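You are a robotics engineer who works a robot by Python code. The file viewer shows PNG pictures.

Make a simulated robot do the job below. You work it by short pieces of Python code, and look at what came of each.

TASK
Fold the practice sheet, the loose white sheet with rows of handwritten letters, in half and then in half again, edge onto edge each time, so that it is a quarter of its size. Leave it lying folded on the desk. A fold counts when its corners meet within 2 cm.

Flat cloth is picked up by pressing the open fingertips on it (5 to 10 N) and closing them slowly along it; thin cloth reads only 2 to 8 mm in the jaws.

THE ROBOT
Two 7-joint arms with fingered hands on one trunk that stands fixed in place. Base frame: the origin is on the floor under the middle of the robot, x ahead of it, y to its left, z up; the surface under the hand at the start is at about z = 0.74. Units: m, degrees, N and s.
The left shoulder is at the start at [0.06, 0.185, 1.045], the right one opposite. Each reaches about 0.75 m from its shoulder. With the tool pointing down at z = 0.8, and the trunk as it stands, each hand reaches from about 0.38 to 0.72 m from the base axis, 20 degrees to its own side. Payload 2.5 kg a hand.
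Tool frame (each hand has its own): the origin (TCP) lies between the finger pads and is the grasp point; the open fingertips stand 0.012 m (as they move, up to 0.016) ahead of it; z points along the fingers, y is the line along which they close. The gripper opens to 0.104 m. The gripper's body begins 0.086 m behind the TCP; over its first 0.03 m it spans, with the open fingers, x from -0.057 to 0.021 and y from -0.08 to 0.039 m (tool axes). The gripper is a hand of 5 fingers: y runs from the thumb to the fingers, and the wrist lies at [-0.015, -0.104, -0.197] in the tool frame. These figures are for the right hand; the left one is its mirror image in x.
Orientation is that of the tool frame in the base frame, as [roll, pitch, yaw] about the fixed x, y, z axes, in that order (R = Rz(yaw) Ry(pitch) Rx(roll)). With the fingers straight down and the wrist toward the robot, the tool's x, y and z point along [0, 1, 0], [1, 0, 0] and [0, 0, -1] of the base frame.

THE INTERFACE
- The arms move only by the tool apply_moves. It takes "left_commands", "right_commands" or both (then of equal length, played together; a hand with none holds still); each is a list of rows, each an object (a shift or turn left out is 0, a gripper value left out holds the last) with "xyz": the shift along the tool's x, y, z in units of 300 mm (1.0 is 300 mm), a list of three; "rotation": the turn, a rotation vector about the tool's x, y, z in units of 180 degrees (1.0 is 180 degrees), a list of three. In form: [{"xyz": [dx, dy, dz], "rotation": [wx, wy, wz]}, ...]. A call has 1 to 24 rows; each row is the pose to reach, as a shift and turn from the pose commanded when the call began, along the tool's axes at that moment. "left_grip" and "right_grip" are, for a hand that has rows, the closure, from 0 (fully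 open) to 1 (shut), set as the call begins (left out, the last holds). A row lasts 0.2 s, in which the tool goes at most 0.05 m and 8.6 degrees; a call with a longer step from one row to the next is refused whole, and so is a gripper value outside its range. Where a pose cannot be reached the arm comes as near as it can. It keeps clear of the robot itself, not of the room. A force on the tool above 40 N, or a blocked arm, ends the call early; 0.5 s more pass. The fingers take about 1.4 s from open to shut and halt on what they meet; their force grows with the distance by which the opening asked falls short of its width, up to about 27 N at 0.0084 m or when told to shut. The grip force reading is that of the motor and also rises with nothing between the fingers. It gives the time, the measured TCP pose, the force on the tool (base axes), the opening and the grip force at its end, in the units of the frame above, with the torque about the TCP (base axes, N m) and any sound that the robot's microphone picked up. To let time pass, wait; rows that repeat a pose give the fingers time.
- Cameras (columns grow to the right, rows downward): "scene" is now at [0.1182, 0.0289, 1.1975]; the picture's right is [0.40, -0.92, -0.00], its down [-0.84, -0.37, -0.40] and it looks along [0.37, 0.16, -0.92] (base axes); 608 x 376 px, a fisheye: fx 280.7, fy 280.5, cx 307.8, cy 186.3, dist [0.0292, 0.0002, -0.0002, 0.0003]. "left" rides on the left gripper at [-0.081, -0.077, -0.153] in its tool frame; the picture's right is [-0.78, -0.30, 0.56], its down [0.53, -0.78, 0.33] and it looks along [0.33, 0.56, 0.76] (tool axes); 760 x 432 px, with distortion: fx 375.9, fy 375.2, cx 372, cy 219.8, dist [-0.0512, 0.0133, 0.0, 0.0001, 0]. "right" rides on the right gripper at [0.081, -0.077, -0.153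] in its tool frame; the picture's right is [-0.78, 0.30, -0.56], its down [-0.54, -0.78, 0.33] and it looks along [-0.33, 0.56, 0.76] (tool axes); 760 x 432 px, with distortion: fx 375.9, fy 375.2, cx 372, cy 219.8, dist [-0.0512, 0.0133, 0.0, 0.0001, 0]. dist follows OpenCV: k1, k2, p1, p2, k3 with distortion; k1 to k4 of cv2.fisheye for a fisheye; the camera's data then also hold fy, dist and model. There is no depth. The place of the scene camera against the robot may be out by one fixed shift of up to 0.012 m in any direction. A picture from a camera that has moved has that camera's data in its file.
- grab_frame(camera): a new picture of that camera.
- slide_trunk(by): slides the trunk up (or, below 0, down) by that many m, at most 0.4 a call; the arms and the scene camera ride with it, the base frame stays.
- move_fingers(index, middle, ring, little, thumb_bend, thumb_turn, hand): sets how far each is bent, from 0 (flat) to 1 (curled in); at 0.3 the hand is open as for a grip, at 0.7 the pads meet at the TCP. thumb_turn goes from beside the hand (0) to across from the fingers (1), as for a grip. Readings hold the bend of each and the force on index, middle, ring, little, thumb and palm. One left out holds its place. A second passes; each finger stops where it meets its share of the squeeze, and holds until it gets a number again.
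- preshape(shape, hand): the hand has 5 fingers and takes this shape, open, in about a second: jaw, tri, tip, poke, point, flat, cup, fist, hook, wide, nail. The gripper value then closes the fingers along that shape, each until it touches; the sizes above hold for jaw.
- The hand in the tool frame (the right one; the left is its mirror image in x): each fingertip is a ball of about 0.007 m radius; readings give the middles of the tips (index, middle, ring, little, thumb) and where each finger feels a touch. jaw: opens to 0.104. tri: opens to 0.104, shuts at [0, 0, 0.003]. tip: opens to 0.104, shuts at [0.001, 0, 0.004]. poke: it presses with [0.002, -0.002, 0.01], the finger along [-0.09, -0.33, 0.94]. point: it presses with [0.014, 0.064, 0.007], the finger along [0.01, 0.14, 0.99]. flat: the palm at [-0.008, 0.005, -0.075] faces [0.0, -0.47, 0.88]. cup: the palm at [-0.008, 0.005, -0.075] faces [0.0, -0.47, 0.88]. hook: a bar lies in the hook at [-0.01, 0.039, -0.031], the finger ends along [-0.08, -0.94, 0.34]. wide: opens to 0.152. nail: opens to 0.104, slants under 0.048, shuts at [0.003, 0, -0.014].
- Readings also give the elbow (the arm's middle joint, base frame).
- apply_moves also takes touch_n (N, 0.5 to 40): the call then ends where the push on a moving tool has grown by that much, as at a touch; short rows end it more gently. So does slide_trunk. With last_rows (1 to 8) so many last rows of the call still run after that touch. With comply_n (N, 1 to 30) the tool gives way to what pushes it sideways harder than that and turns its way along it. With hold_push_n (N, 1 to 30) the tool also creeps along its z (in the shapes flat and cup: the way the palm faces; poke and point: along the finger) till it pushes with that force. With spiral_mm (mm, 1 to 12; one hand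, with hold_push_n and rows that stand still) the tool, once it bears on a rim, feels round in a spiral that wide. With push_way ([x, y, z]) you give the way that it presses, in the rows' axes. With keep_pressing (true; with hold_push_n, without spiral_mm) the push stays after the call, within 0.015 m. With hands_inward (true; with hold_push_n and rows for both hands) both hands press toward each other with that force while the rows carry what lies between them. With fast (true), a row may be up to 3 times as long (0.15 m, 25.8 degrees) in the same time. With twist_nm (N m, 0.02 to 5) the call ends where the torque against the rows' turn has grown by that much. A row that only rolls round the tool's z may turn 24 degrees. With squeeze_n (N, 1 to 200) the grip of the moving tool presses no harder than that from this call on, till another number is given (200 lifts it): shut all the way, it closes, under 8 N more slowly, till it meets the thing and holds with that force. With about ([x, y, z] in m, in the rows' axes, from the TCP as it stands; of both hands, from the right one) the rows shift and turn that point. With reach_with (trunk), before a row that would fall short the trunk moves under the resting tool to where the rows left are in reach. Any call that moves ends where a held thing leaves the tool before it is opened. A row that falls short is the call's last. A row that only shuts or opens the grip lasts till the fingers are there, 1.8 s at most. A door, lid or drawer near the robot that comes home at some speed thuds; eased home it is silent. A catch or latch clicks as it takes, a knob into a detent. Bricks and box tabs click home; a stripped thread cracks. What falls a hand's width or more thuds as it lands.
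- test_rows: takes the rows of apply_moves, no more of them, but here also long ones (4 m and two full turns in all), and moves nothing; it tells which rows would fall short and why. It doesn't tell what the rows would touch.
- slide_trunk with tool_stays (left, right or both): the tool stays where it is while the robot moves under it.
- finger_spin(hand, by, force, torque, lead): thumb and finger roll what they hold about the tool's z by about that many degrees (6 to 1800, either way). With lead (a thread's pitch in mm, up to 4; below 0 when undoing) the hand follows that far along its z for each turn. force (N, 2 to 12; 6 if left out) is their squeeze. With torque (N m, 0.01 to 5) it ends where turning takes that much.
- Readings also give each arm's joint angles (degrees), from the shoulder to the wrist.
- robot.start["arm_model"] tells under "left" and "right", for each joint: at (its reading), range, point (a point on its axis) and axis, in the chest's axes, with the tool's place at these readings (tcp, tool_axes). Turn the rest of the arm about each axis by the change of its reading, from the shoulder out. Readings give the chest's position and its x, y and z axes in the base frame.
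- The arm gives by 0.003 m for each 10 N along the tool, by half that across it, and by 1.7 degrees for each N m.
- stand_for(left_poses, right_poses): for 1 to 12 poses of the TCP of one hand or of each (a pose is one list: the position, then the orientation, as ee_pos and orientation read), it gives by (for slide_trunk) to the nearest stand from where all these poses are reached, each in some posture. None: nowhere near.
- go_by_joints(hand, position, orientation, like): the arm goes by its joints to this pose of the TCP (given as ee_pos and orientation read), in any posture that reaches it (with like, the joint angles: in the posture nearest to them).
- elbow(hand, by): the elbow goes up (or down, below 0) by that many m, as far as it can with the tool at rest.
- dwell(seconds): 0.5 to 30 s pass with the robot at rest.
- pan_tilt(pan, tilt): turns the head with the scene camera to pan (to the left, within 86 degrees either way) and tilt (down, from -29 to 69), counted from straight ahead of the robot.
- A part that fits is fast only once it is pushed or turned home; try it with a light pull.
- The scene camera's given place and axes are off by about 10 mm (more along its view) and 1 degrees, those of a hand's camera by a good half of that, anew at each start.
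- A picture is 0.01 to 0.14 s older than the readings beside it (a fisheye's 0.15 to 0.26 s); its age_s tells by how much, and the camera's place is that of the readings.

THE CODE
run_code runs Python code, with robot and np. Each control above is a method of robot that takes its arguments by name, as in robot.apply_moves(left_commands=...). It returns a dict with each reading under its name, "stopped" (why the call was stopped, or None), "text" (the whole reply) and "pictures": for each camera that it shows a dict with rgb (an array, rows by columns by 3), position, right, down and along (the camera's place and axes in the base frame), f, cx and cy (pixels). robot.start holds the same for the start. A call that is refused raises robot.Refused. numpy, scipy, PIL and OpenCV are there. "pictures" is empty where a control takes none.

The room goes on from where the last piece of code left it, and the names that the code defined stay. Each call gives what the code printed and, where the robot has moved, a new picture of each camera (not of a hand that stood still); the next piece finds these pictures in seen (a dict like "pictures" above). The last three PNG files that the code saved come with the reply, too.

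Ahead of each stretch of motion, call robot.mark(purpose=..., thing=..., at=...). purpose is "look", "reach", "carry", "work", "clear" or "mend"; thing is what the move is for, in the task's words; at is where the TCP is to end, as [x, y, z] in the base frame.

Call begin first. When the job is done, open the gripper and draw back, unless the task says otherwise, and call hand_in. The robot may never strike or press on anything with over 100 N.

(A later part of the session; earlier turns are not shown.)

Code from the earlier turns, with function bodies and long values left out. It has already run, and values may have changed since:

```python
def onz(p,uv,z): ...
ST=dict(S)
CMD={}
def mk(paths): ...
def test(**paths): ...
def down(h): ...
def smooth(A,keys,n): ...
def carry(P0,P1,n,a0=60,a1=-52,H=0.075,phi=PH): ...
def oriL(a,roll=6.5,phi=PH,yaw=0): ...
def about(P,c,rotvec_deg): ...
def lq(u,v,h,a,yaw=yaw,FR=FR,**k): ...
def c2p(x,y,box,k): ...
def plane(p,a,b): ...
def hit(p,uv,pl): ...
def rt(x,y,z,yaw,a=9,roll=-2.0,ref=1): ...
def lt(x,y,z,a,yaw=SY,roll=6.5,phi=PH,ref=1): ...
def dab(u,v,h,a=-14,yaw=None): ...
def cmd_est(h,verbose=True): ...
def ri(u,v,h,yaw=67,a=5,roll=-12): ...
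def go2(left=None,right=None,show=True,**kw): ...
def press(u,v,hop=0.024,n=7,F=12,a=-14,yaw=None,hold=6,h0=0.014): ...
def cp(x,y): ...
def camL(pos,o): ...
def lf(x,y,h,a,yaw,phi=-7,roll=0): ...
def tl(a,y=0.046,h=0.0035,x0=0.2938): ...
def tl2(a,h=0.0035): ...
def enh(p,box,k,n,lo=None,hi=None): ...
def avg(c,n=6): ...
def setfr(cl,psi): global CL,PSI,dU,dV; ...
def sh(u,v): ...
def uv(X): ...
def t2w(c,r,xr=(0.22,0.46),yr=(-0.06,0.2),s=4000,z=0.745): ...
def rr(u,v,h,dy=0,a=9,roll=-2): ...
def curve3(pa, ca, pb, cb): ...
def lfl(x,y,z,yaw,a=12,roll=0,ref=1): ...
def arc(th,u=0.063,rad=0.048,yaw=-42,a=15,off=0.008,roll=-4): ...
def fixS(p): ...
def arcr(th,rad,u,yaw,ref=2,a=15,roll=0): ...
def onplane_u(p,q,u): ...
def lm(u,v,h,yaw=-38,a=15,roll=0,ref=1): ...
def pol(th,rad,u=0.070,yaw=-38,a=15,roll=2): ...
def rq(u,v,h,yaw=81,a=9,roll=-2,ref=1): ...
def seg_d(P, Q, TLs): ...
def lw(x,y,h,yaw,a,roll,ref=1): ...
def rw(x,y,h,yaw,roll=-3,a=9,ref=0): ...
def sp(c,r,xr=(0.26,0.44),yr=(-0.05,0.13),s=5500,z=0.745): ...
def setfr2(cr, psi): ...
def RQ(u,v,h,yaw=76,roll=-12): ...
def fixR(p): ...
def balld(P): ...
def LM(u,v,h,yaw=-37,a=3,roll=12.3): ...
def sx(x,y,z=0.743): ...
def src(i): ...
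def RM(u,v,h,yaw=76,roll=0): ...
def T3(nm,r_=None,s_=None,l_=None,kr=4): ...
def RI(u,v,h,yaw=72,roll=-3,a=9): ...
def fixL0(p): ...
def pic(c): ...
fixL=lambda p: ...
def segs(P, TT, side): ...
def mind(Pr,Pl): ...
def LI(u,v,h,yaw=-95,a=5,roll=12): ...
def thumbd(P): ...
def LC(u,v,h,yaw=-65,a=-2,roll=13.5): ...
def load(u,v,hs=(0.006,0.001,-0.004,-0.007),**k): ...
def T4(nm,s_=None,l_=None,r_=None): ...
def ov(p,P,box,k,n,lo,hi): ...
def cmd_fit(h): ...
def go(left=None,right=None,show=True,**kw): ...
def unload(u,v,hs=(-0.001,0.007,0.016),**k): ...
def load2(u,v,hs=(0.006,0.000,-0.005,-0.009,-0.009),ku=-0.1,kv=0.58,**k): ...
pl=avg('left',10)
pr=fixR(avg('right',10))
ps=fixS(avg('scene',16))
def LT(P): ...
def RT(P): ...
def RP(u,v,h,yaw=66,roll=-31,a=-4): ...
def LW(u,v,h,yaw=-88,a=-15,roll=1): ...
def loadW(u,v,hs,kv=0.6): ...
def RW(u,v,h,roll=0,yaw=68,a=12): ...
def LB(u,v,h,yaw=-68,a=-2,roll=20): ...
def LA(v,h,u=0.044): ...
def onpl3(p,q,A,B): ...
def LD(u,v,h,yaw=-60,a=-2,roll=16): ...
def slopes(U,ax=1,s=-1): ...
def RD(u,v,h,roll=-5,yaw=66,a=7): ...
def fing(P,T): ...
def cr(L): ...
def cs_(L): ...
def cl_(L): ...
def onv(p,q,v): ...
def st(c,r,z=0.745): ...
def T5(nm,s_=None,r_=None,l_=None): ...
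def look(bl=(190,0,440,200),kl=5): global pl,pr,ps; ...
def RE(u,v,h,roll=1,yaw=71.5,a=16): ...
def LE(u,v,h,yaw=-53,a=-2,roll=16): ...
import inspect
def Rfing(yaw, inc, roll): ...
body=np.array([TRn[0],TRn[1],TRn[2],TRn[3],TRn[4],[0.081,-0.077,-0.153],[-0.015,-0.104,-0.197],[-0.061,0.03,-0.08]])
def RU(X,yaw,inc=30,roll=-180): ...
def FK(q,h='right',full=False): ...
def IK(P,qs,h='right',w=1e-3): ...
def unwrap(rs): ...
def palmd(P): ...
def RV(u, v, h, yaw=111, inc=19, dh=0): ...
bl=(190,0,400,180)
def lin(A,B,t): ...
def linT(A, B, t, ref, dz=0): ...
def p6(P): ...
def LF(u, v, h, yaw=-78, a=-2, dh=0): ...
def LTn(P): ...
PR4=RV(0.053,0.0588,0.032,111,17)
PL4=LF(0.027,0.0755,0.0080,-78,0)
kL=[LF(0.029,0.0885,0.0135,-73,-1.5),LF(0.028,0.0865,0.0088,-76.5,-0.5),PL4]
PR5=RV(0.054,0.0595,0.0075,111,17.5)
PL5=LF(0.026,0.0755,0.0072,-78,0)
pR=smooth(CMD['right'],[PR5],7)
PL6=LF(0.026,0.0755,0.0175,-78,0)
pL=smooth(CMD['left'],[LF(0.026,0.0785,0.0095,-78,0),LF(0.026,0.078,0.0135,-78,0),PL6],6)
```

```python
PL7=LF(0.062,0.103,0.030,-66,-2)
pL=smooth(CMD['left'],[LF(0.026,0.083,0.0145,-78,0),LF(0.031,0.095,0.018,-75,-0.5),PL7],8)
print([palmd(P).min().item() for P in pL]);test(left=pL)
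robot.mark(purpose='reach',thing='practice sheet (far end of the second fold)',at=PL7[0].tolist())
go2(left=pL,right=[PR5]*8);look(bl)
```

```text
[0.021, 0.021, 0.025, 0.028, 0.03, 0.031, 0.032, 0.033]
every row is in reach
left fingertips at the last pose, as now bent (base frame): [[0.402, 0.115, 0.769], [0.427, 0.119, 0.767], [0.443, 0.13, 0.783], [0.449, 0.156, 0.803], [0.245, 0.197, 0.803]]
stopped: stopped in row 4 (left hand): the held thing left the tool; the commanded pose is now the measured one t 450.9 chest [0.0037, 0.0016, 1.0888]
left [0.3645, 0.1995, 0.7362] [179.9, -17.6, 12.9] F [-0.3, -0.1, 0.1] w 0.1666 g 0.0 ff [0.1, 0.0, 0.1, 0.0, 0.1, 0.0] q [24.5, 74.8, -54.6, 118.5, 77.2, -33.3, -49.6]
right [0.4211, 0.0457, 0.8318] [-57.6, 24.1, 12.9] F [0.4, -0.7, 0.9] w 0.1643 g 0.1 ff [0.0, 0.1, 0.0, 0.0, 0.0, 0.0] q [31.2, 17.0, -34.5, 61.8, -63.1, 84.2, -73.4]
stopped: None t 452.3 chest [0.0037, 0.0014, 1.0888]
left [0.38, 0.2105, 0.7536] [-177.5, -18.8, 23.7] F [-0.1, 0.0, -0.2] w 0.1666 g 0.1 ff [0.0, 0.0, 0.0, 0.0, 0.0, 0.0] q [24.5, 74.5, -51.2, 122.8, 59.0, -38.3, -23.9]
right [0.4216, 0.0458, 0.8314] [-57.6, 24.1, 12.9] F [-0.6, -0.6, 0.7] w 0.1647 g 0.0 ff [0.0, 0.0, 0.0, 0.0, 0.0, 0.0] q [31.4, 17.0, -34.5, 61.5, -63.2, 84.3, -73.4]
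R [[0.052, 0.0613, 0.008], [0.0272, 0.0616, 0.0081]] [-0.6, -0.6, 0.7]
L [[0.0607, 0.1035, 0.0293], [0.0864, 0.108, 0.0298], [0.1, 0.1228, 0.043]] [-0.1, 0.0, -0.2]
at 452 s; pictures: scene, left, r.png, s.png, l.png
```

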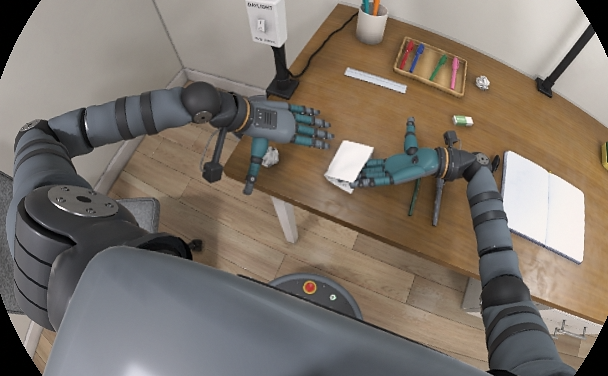

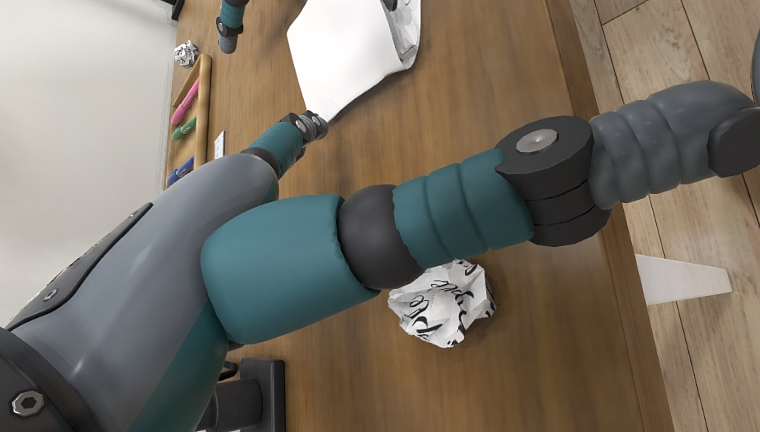

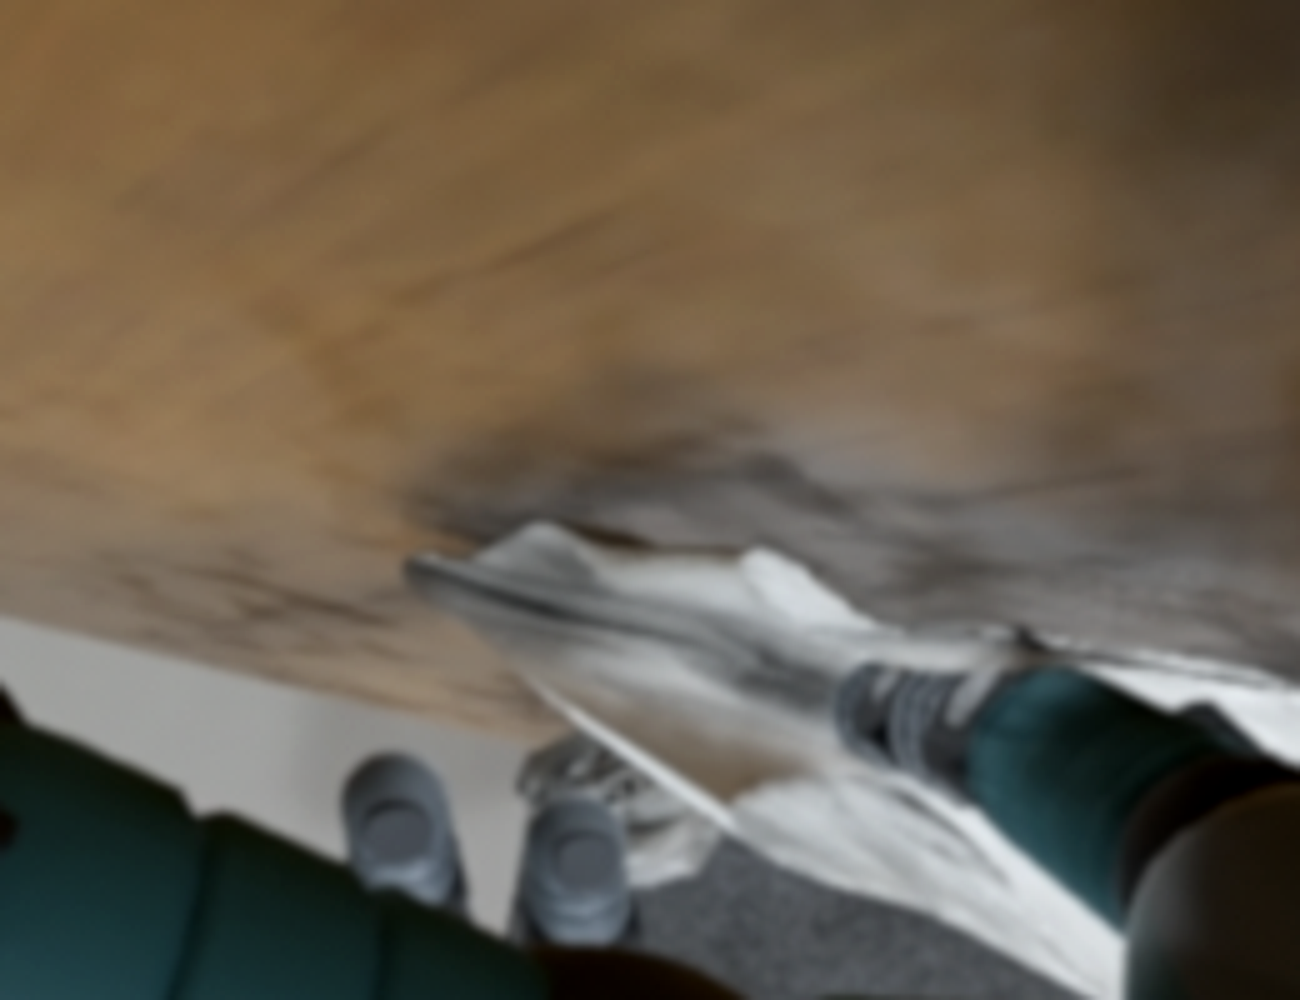

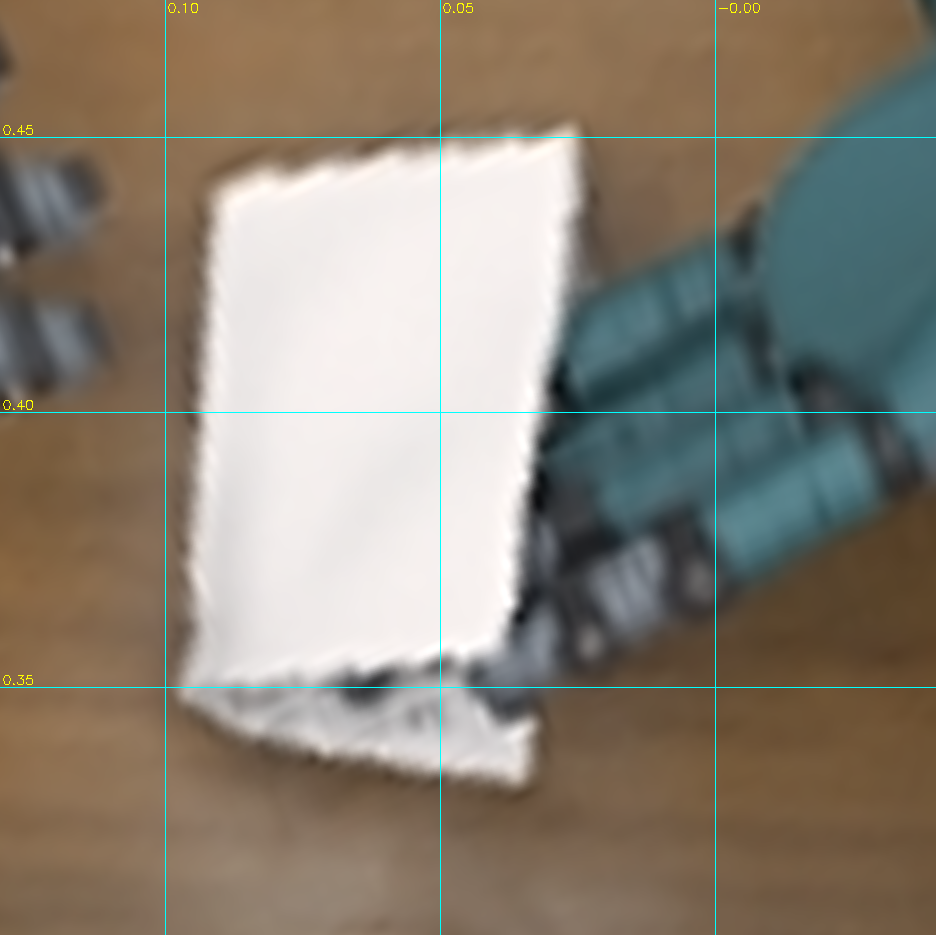

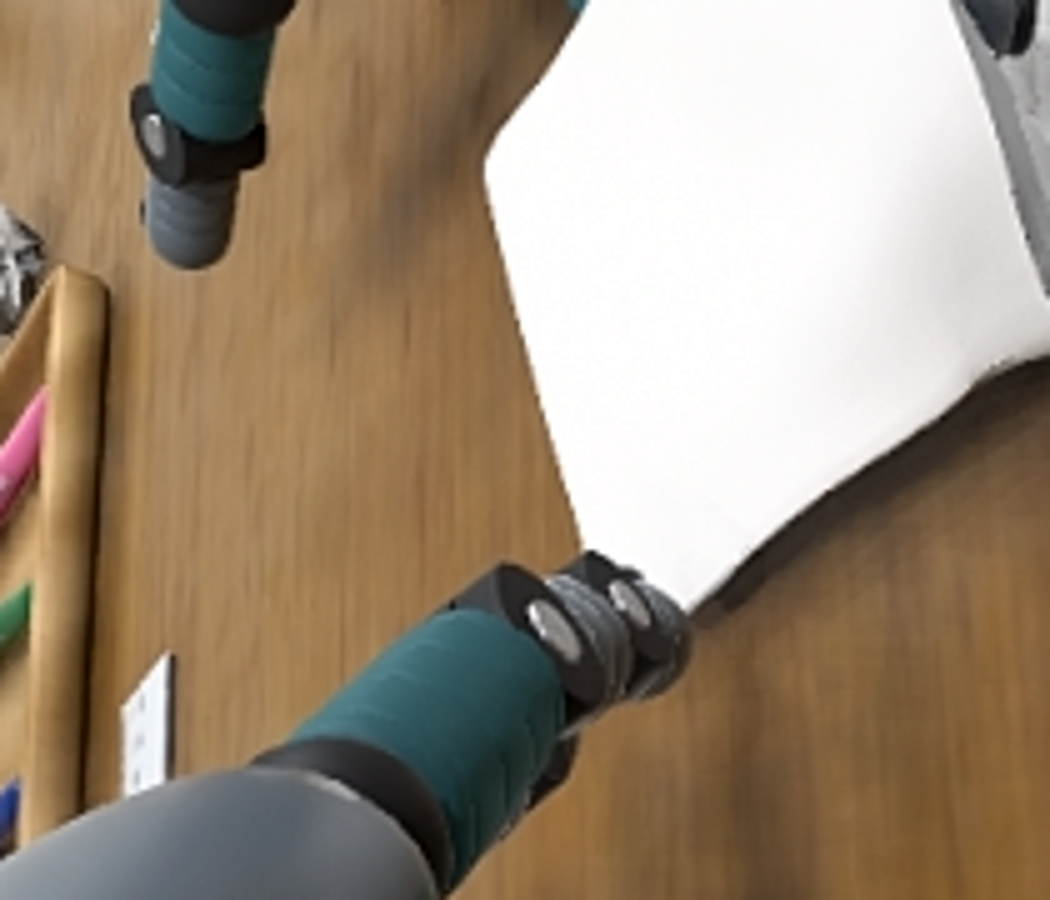

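```python
bl=(250,0,460,180)
enh(pl,bl,5,'l.png',20,255)
F1=T4('fold far',s_=(218,195),r_=(408,567))
print(np.round(uv(onz(ps,st(185,690),0.745)),4),np.round(uv(onz(ps,st(198,560),0.745)),4),np.round(uv(onz(ps,st(205,380),0.745)),4))
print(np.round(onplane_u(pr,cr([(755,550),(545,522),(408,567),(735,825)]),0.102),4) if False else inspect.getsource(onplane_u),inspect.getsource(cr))
```

```text
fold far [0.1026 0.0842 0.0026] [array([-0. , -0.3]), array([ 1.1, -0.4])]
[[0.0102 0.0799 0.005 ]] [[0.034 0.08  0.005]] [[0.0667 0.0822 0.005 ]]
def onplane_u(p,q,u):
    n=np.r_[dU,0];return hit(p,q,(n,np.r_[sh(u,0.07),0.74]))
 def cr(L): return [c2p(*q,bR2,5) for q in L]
at 452 s; pictures: l.png
```

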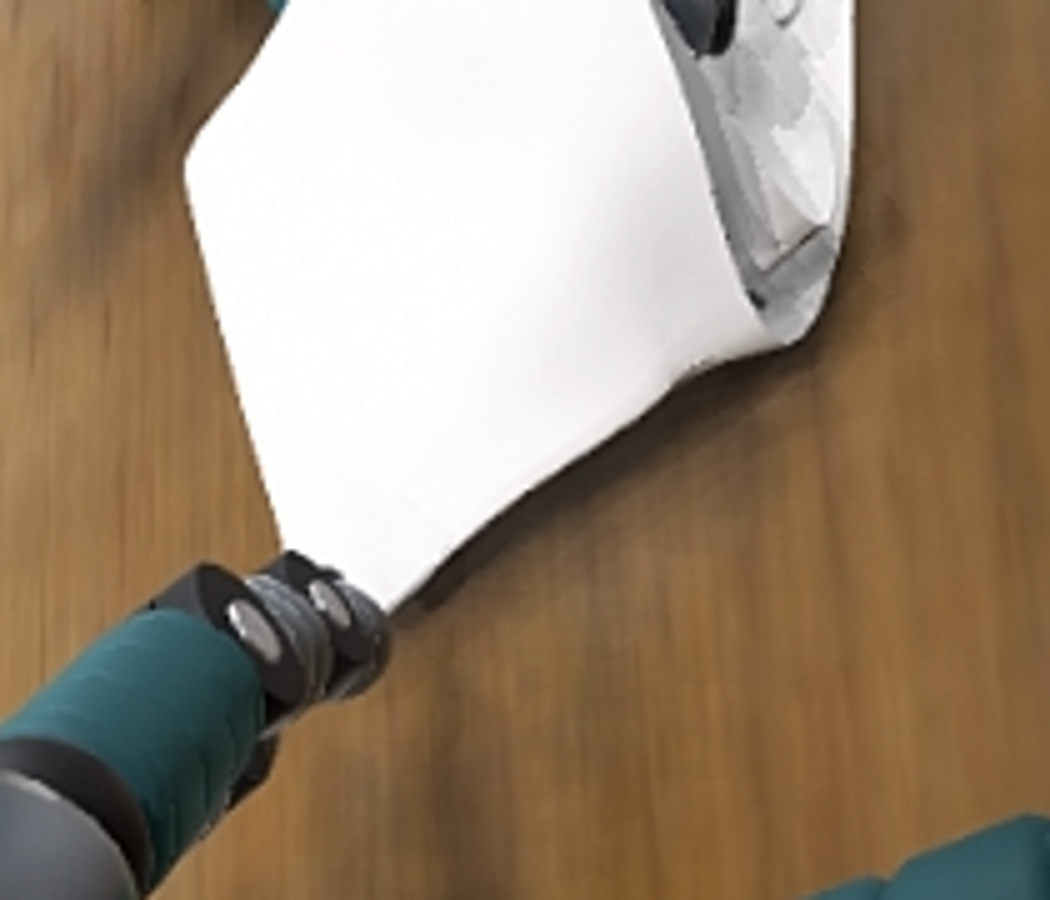

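```python
TLn=np.array(ST['left_fingertips']);print(TLn[:2])
PL8=LF(0.0915,0.0785,0.0055,-62,-3,0.006);print(palmd(PL8),np.round(LTn(PL8)[:2],4))
pL=smooth(CMD['left'],[LF(0.084,0.087,0.024,-63,-3,0.005),LF(0.091,0.0795,0.015,-62,-3,0.006),PL8],8)
print([palmd(P).min().item() for P in pL]);test(left=pL)
robot.mark(purpose='work',thing='practice sheet (press the second fold)',at=PL8[0].tolist())
go2(left=pL,right=[PR5]*8);look(bl)
```

```text
[[-0.0122  0.0958 -0.0249]
 [ 0.0112  0.1049 -0.0179]]
[0.037 0.024] [[0.0915 0.0785 0.0055]
 [0.1161 0.0846 0.0115]]
[0.034, 0.034, 0.034, 0.033, 0.031, 0.03, 0.028, 0.024]
every row is in reach
left fingertips at the last pose, as now bent (base frame): [[0.43, 0.086, 0.746], [0.455, 0.09, 0.752], [0.466, 0.103, 0.769], [0.465, 0.126, 0.793], [0.262, 0.154, 0.753]]
stopped: None t 454.5 chest [0.0033, 0.0013, 1.0888]
left [0.402, 0.1806, 0.7352] [-177.3, -32.2, 28.0] F [0.0, 0.5, 1.2] w 0.1681 g 0.1 ff [0.1, 0.1, 0.0, 0.0, 0.1, 0.1] q [15.9, 61.4, -49.6, 125.4, 19.3, -46.0, -4.2]
right [0.4215, 0.0457, 0.8315] [-57.7, 24.1, 12.9] F [-0.4, 0.4, 1.3] w 0.1647 g 0.1 ff [0.1, 0.0, 0.0, 0.0, 0.0, 0.0] q [31.4, 16.9, -34.5, 61.5, -63.2, 84.2, -73.5]
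R [[0.0519, 0.061, 0.0081], [0.0271, 0.0613, 0.0081]] [-0.4, 0.4, 1.3]
L [[0.0923, 0.0759, 0.0073], [0.1148, 0.083, 0.0121], [0.1243, 0.0968, 0.0294]] [0.0, 0.5, 1.2]
at 454 s; pictures: scene, left, r.png, s.png, l.png
```

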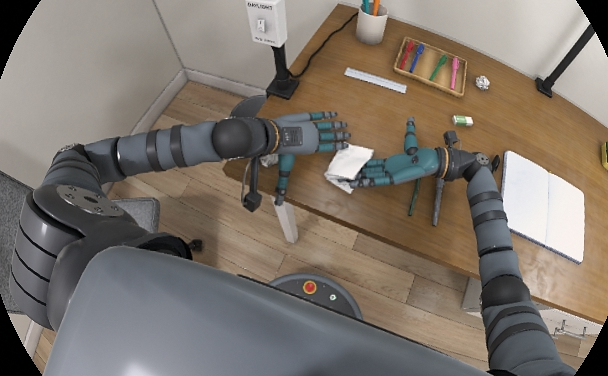

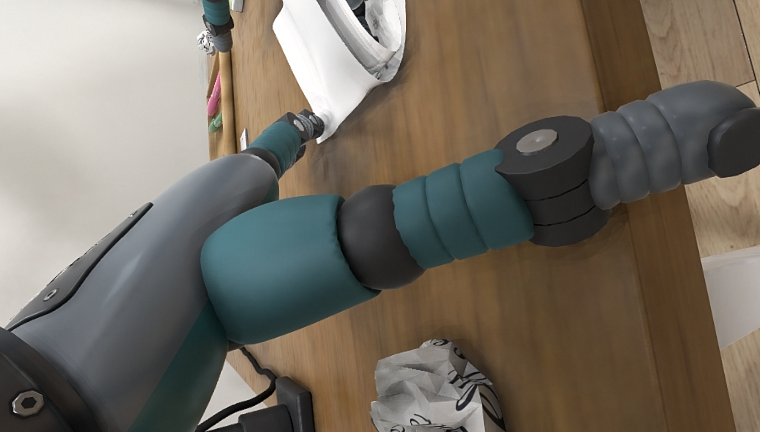

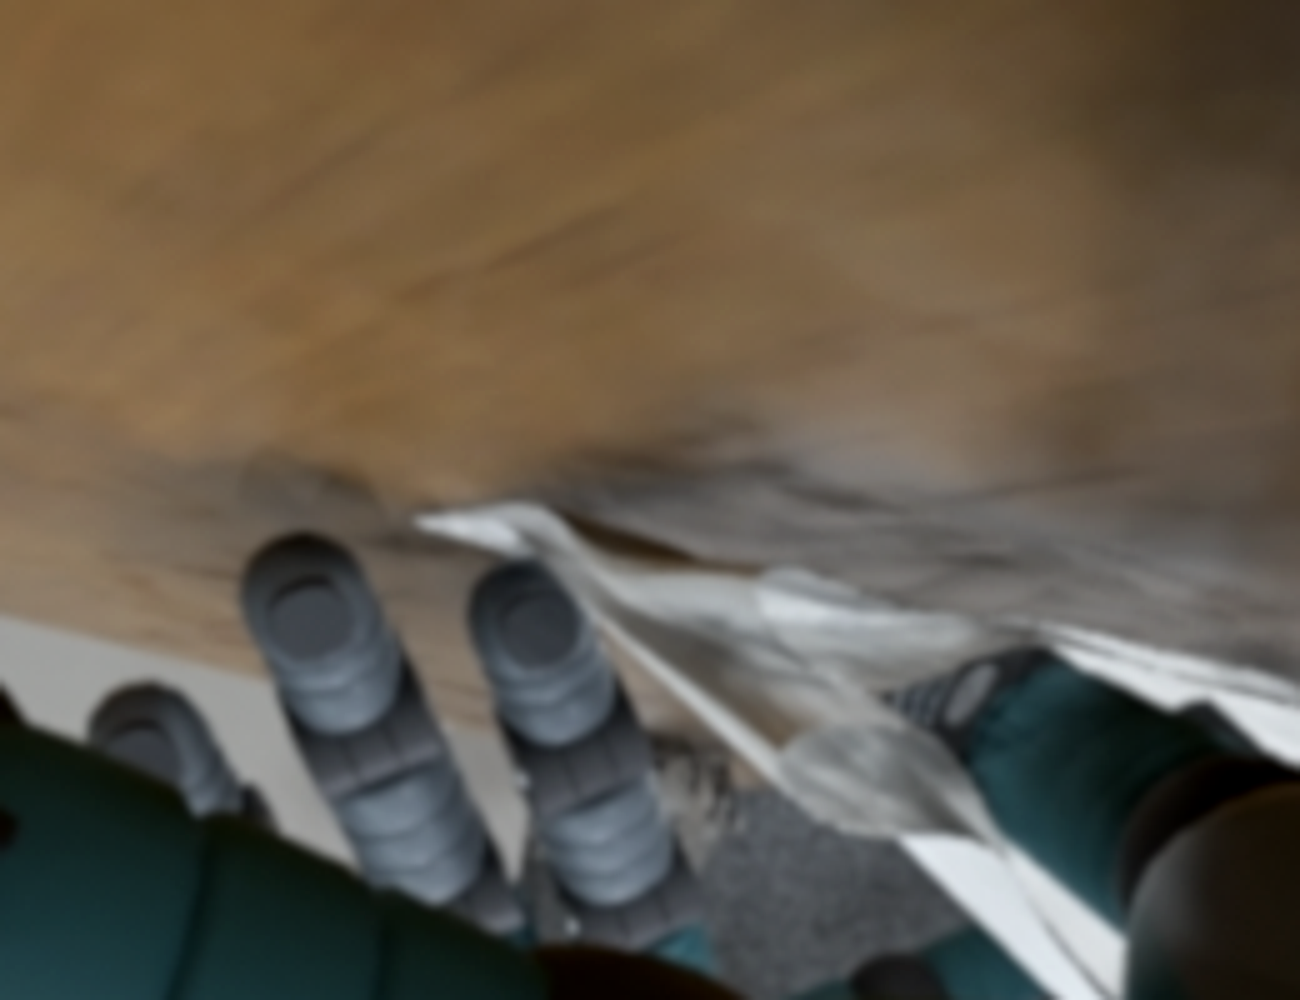

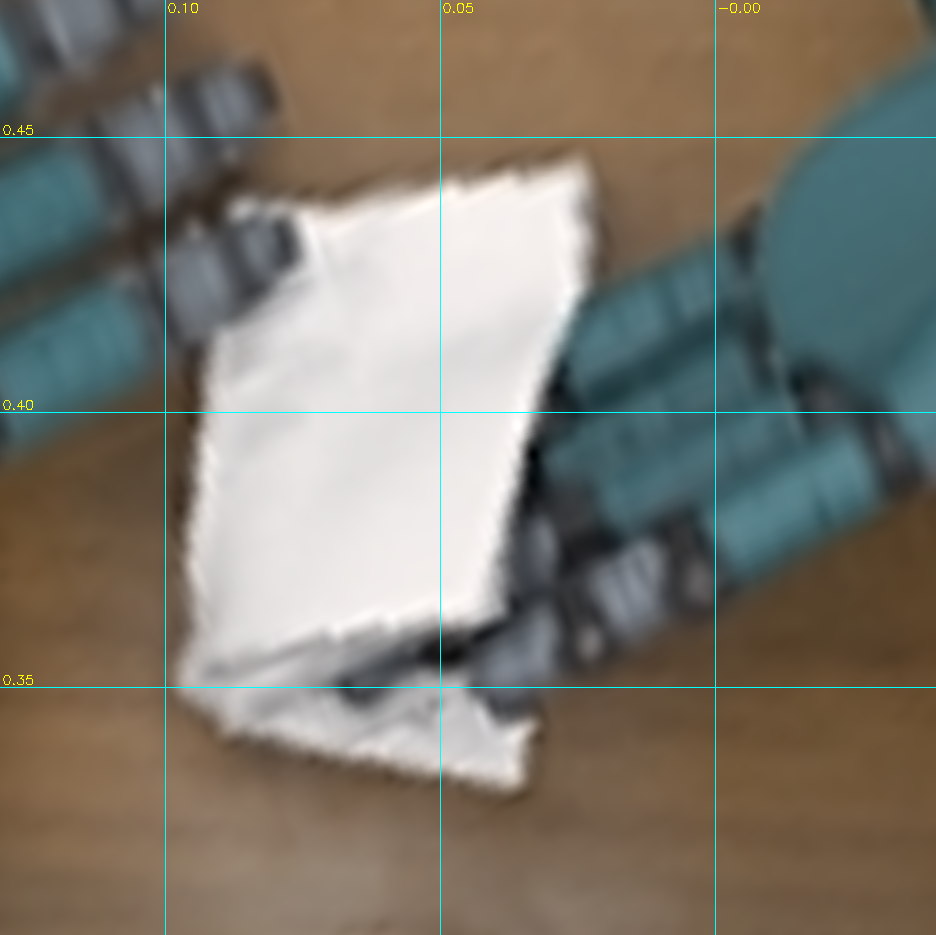

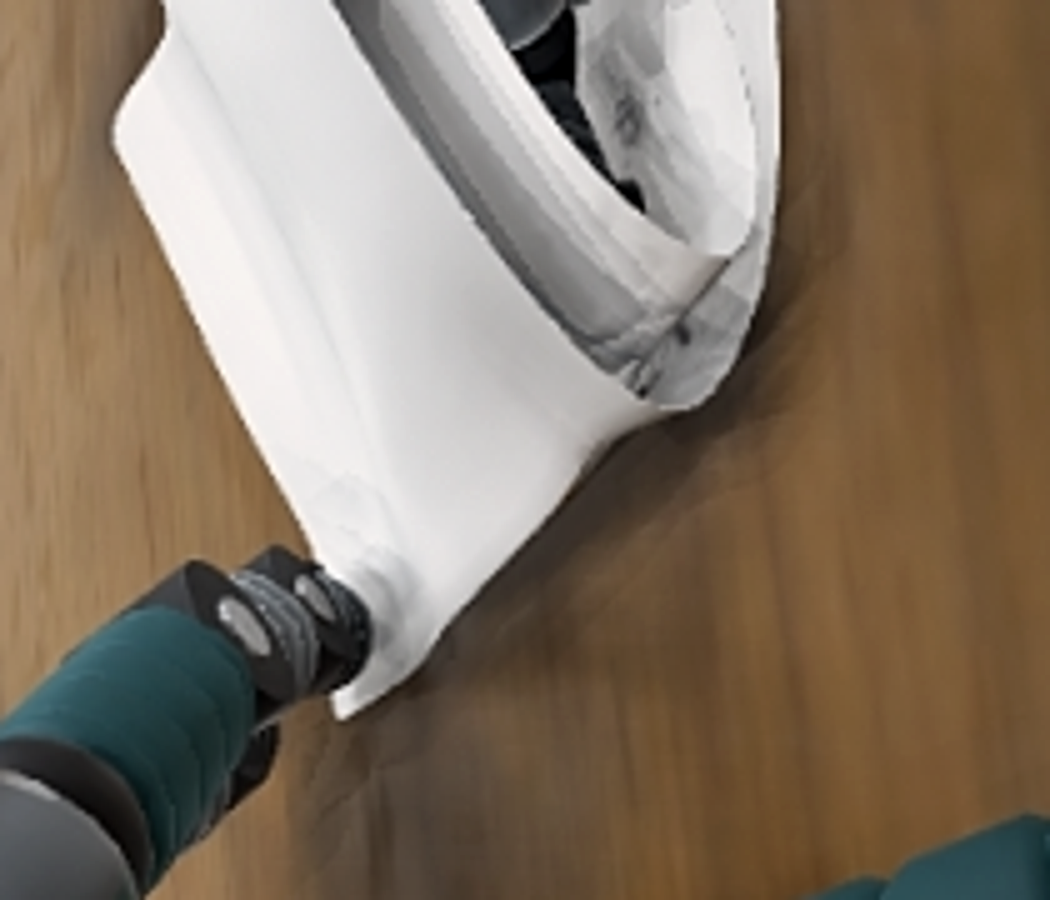

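```python
PR6=RV(0.066,-0.022,0.020,111,19)
pR=smooth(CMD['right'],[RV(0.054,0.052,0.0112,111,17.5),RV(0.057,0.02,0.015,111,18),PR6],11)
test(right=pR)
robot.mark(purpose='clear',thing='practice sheet',at=PR6[0].tolist())
go2(left=[PL8]*11,right=pR);bR2=(200,0,460,200);look(bl)
```

```text
every row is in reach
right fingertips at the last pose, as now bent (base frame): [[0.394, -0.01, 0.76], [0.369, -0.007, 0.761], [0.354, -0.019, 0.774], [0.343, -0.044, 0.792], [0.539, -0.111, 0.793]]
stopped: stopped in row 9 (right hand): the held thing left the tool; the commanded pose is now the measured one t 456.6 chest [0.0036, 0.0011, 1.0888]
left [0.4019, 0.1803, 0.7351] [-177.7, -32.1, 28.5] F [0.6, 0.0, 2.9] w 0.1681 g 0.1 ff [0.0, 0.0, 0.0, 0.0, 0.0, 0.0] q [15.8, 61.4, -49.5, 125.4, 19.3, -45.9, -4.0]
right [0.4235, -0.0116, 0.8416] [-58.8, 24.1, 12.3] F [0.2, -0.2, -0.7] w 0.1647 g 0.0 ff [0.0, 0.1, 0.1, 0.0, 0.0, 0.1] q [31.0, 24.3, -32.0, 63.7, -60.1, 89.4, -73.0]
stopped: None t 459.3 chest [0.0031, 0.0005, 1.0898]
left [0.4046, 0.1818, 0.7354] [-177.1, -32.0, 27.9] F [0.2, -0.6, 1.6] w 0.1677 g 0.0 ff [0.1, 0.1, 0.1, 0.1, 0.0, 0.1] q [16.5, 61.3, -49.7, 125.2, 20.3, -46.4, -4.6]
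right [0.4265, -0.0341, 0.8453] [-59.7, 25.1, 11.3] F [0.3, 0.7, -0.2] w 0.1647 g 0.0 ff [0.0, 0.0, 0.0, 0.0, 0.0, 0.0] q [31.5, 26.9, -31.1, 63.5, -59.0, 91.3, -71.9]
R [[0.0655, -0.0218, 0.0208], [0.0399, -0.0211, 0.0213]] [0.3, 0.7, -0.2]
L [[0.0943, 0.0779, 0.0072], [0.1174, 0.0845, 0.012], [0.127, 0.0983, 0.0292]] [0.2, -0.6, 1.6]
at 459 s; pictures: scene, right, r.png, s.png, l.png
```

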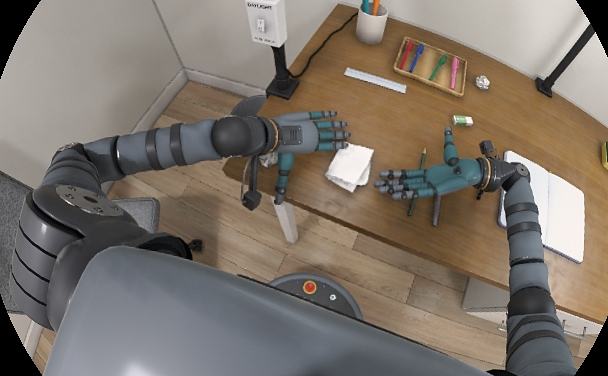

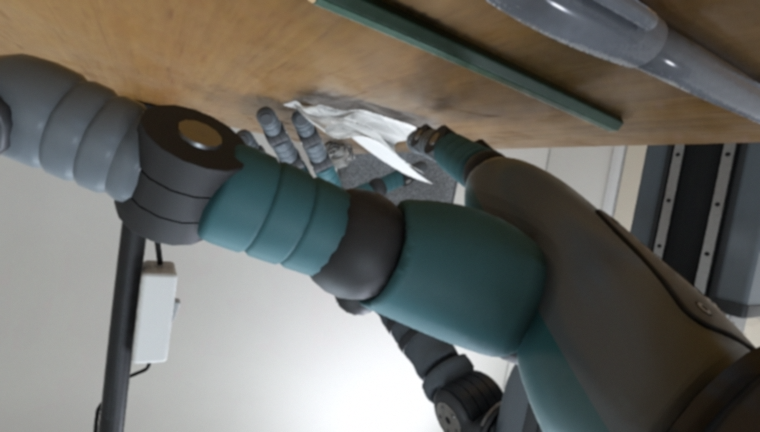

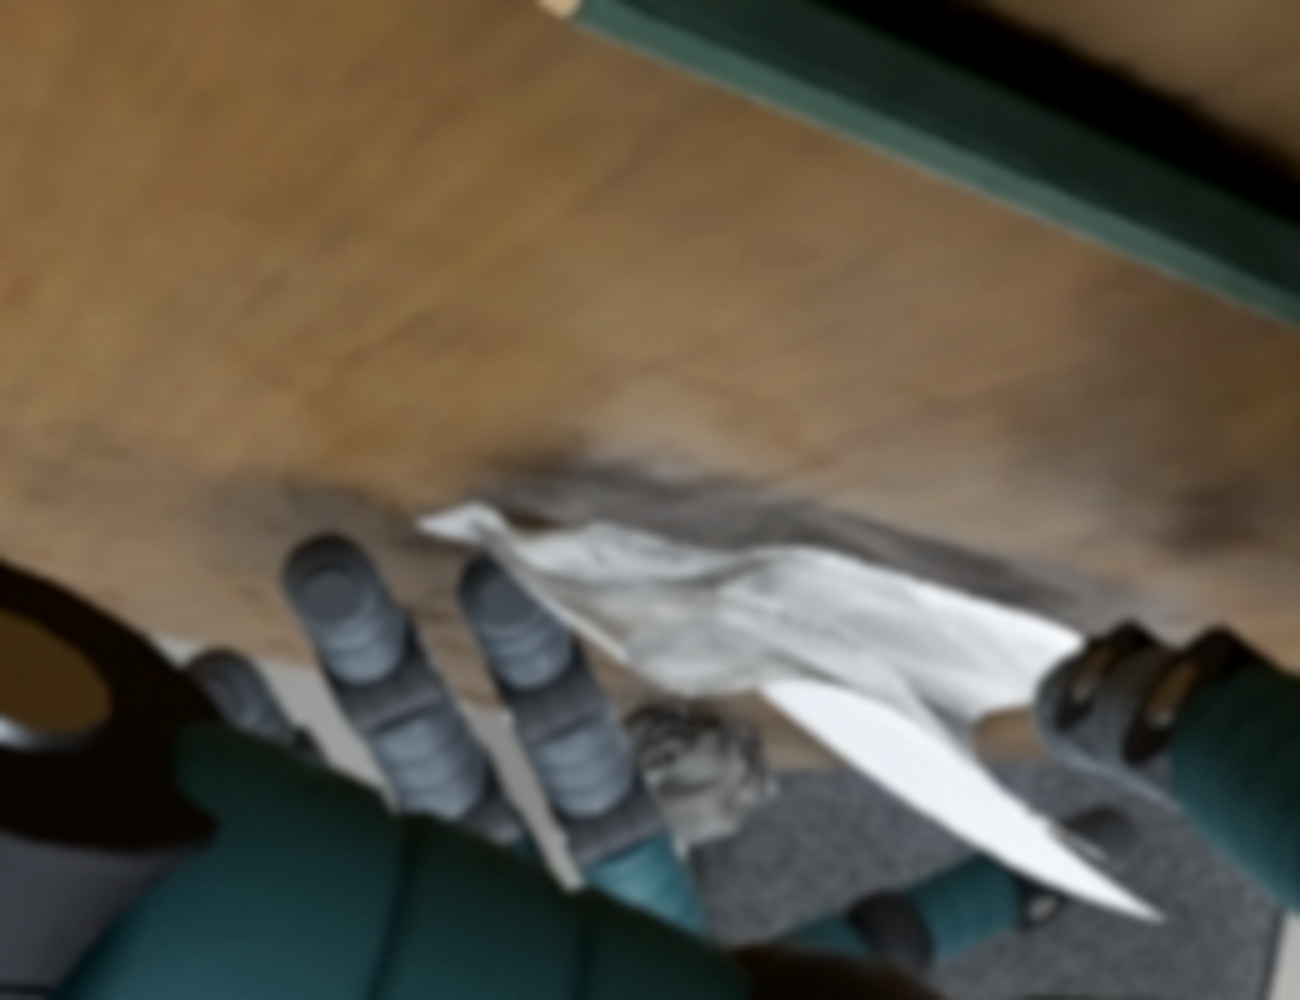

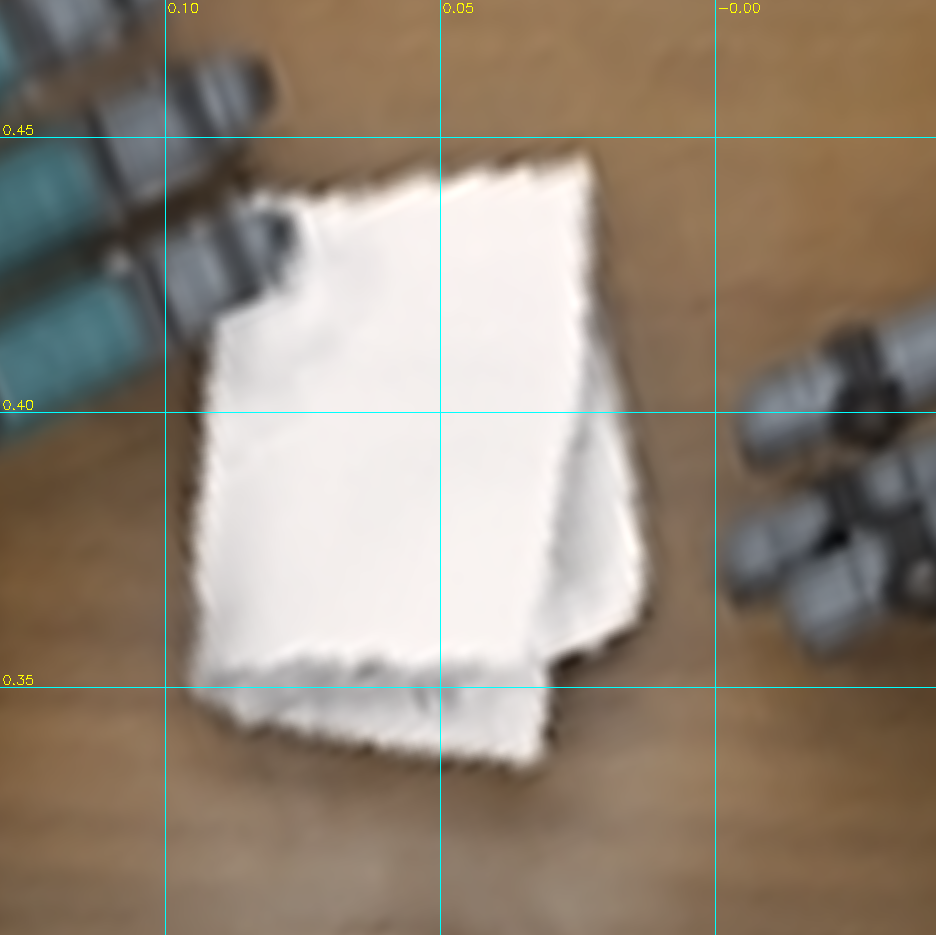

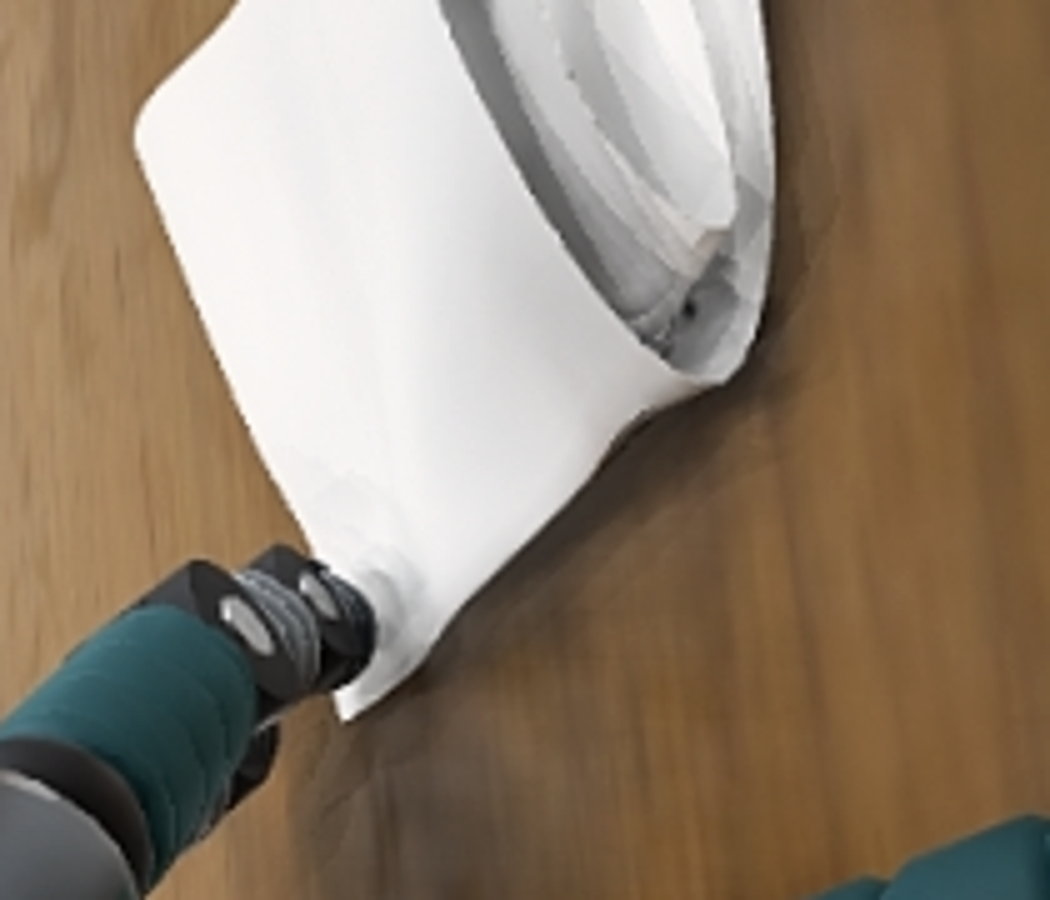

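```python
PL9=LF(0.018,0.092,0.042,-66,-2)
pL=smooth(CMD['left'],[LF(0.090,0.083,0.017,-62,-3,0.005),LF(0.065,0.094,0.034,-63,-2.5,0.003),PL9],9)
print([palmd(P).min().item() for P in pL],[balld(P).item() for P in pL]);test(left=pL)
robot.mark(purpose='reach',thing='practice sheet (near end of the second fold)',at=PL9[0].tolist())
go2(left=pL);bl=(170,0,400,190);look(bl)
```

```text
[0.026, 0.029, 0.033, 0.038, 0.044, 0.049, 0.053, 0.053, 0.054] [0.11, 0.114, 0.116, 0.114, 0.111, 0.106, 0.102, 0.099, 0.096]
every row is in reach
left fingertips at the last pose, as now bent (base frame): [[0.36, 0.107, 0.783], [0.384, 0.109, 0.782], [0.399, 0.123, 0.795], [0.406, 0.15, 0.814], [0.201, 0.19, 0.817]]
stopped: stopped in row 4 (left hand): the held thing left the tool; the commanded pose is now the measured one t 460.5 chest [0.004, 0.0003, 1.0912]
left [0.399, 0.1894, 0.7529] [-176.9, -28.1, 28.0] F [0.5, 0.3, -0.7] w 0.1669 g 0.1 ff [0.1, 0.1, 0.0, 0.0, 0.0, 0.1] q [19.9, 65.7, -49.1, 127.0, 31.0, -46.5, -6.7]
stopped: None t 462.1 chest [0.0027, 0.0003, 1.09]
left [0.3357, 0.2018, 0.7656] [-177.8, -17.7, 23.8] F [-0.1, 0.3, -1.0] w 0.1669 g 0.1 ff [0.0, 0.0, 0.0, 0.1, 0.0, 0.0] q [18.4, 82.2, -49.9, 133.3, 52.0, -35.5, -13.5]
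R [[0.0654, -0.0216, 0.0209], [0.0398, -0.0209, 0.0214]] [-0.9, -0.5, 0.6]
L [[0.018, 0.0901, 0.0424], [0.0435, 0.0949, 0.0422], [0.0573, 0.1099, 0.055]] [-0.1, 0.3, -1.0]
at 462 s; pictures: scene, left, r.png, s.png, l.png
```

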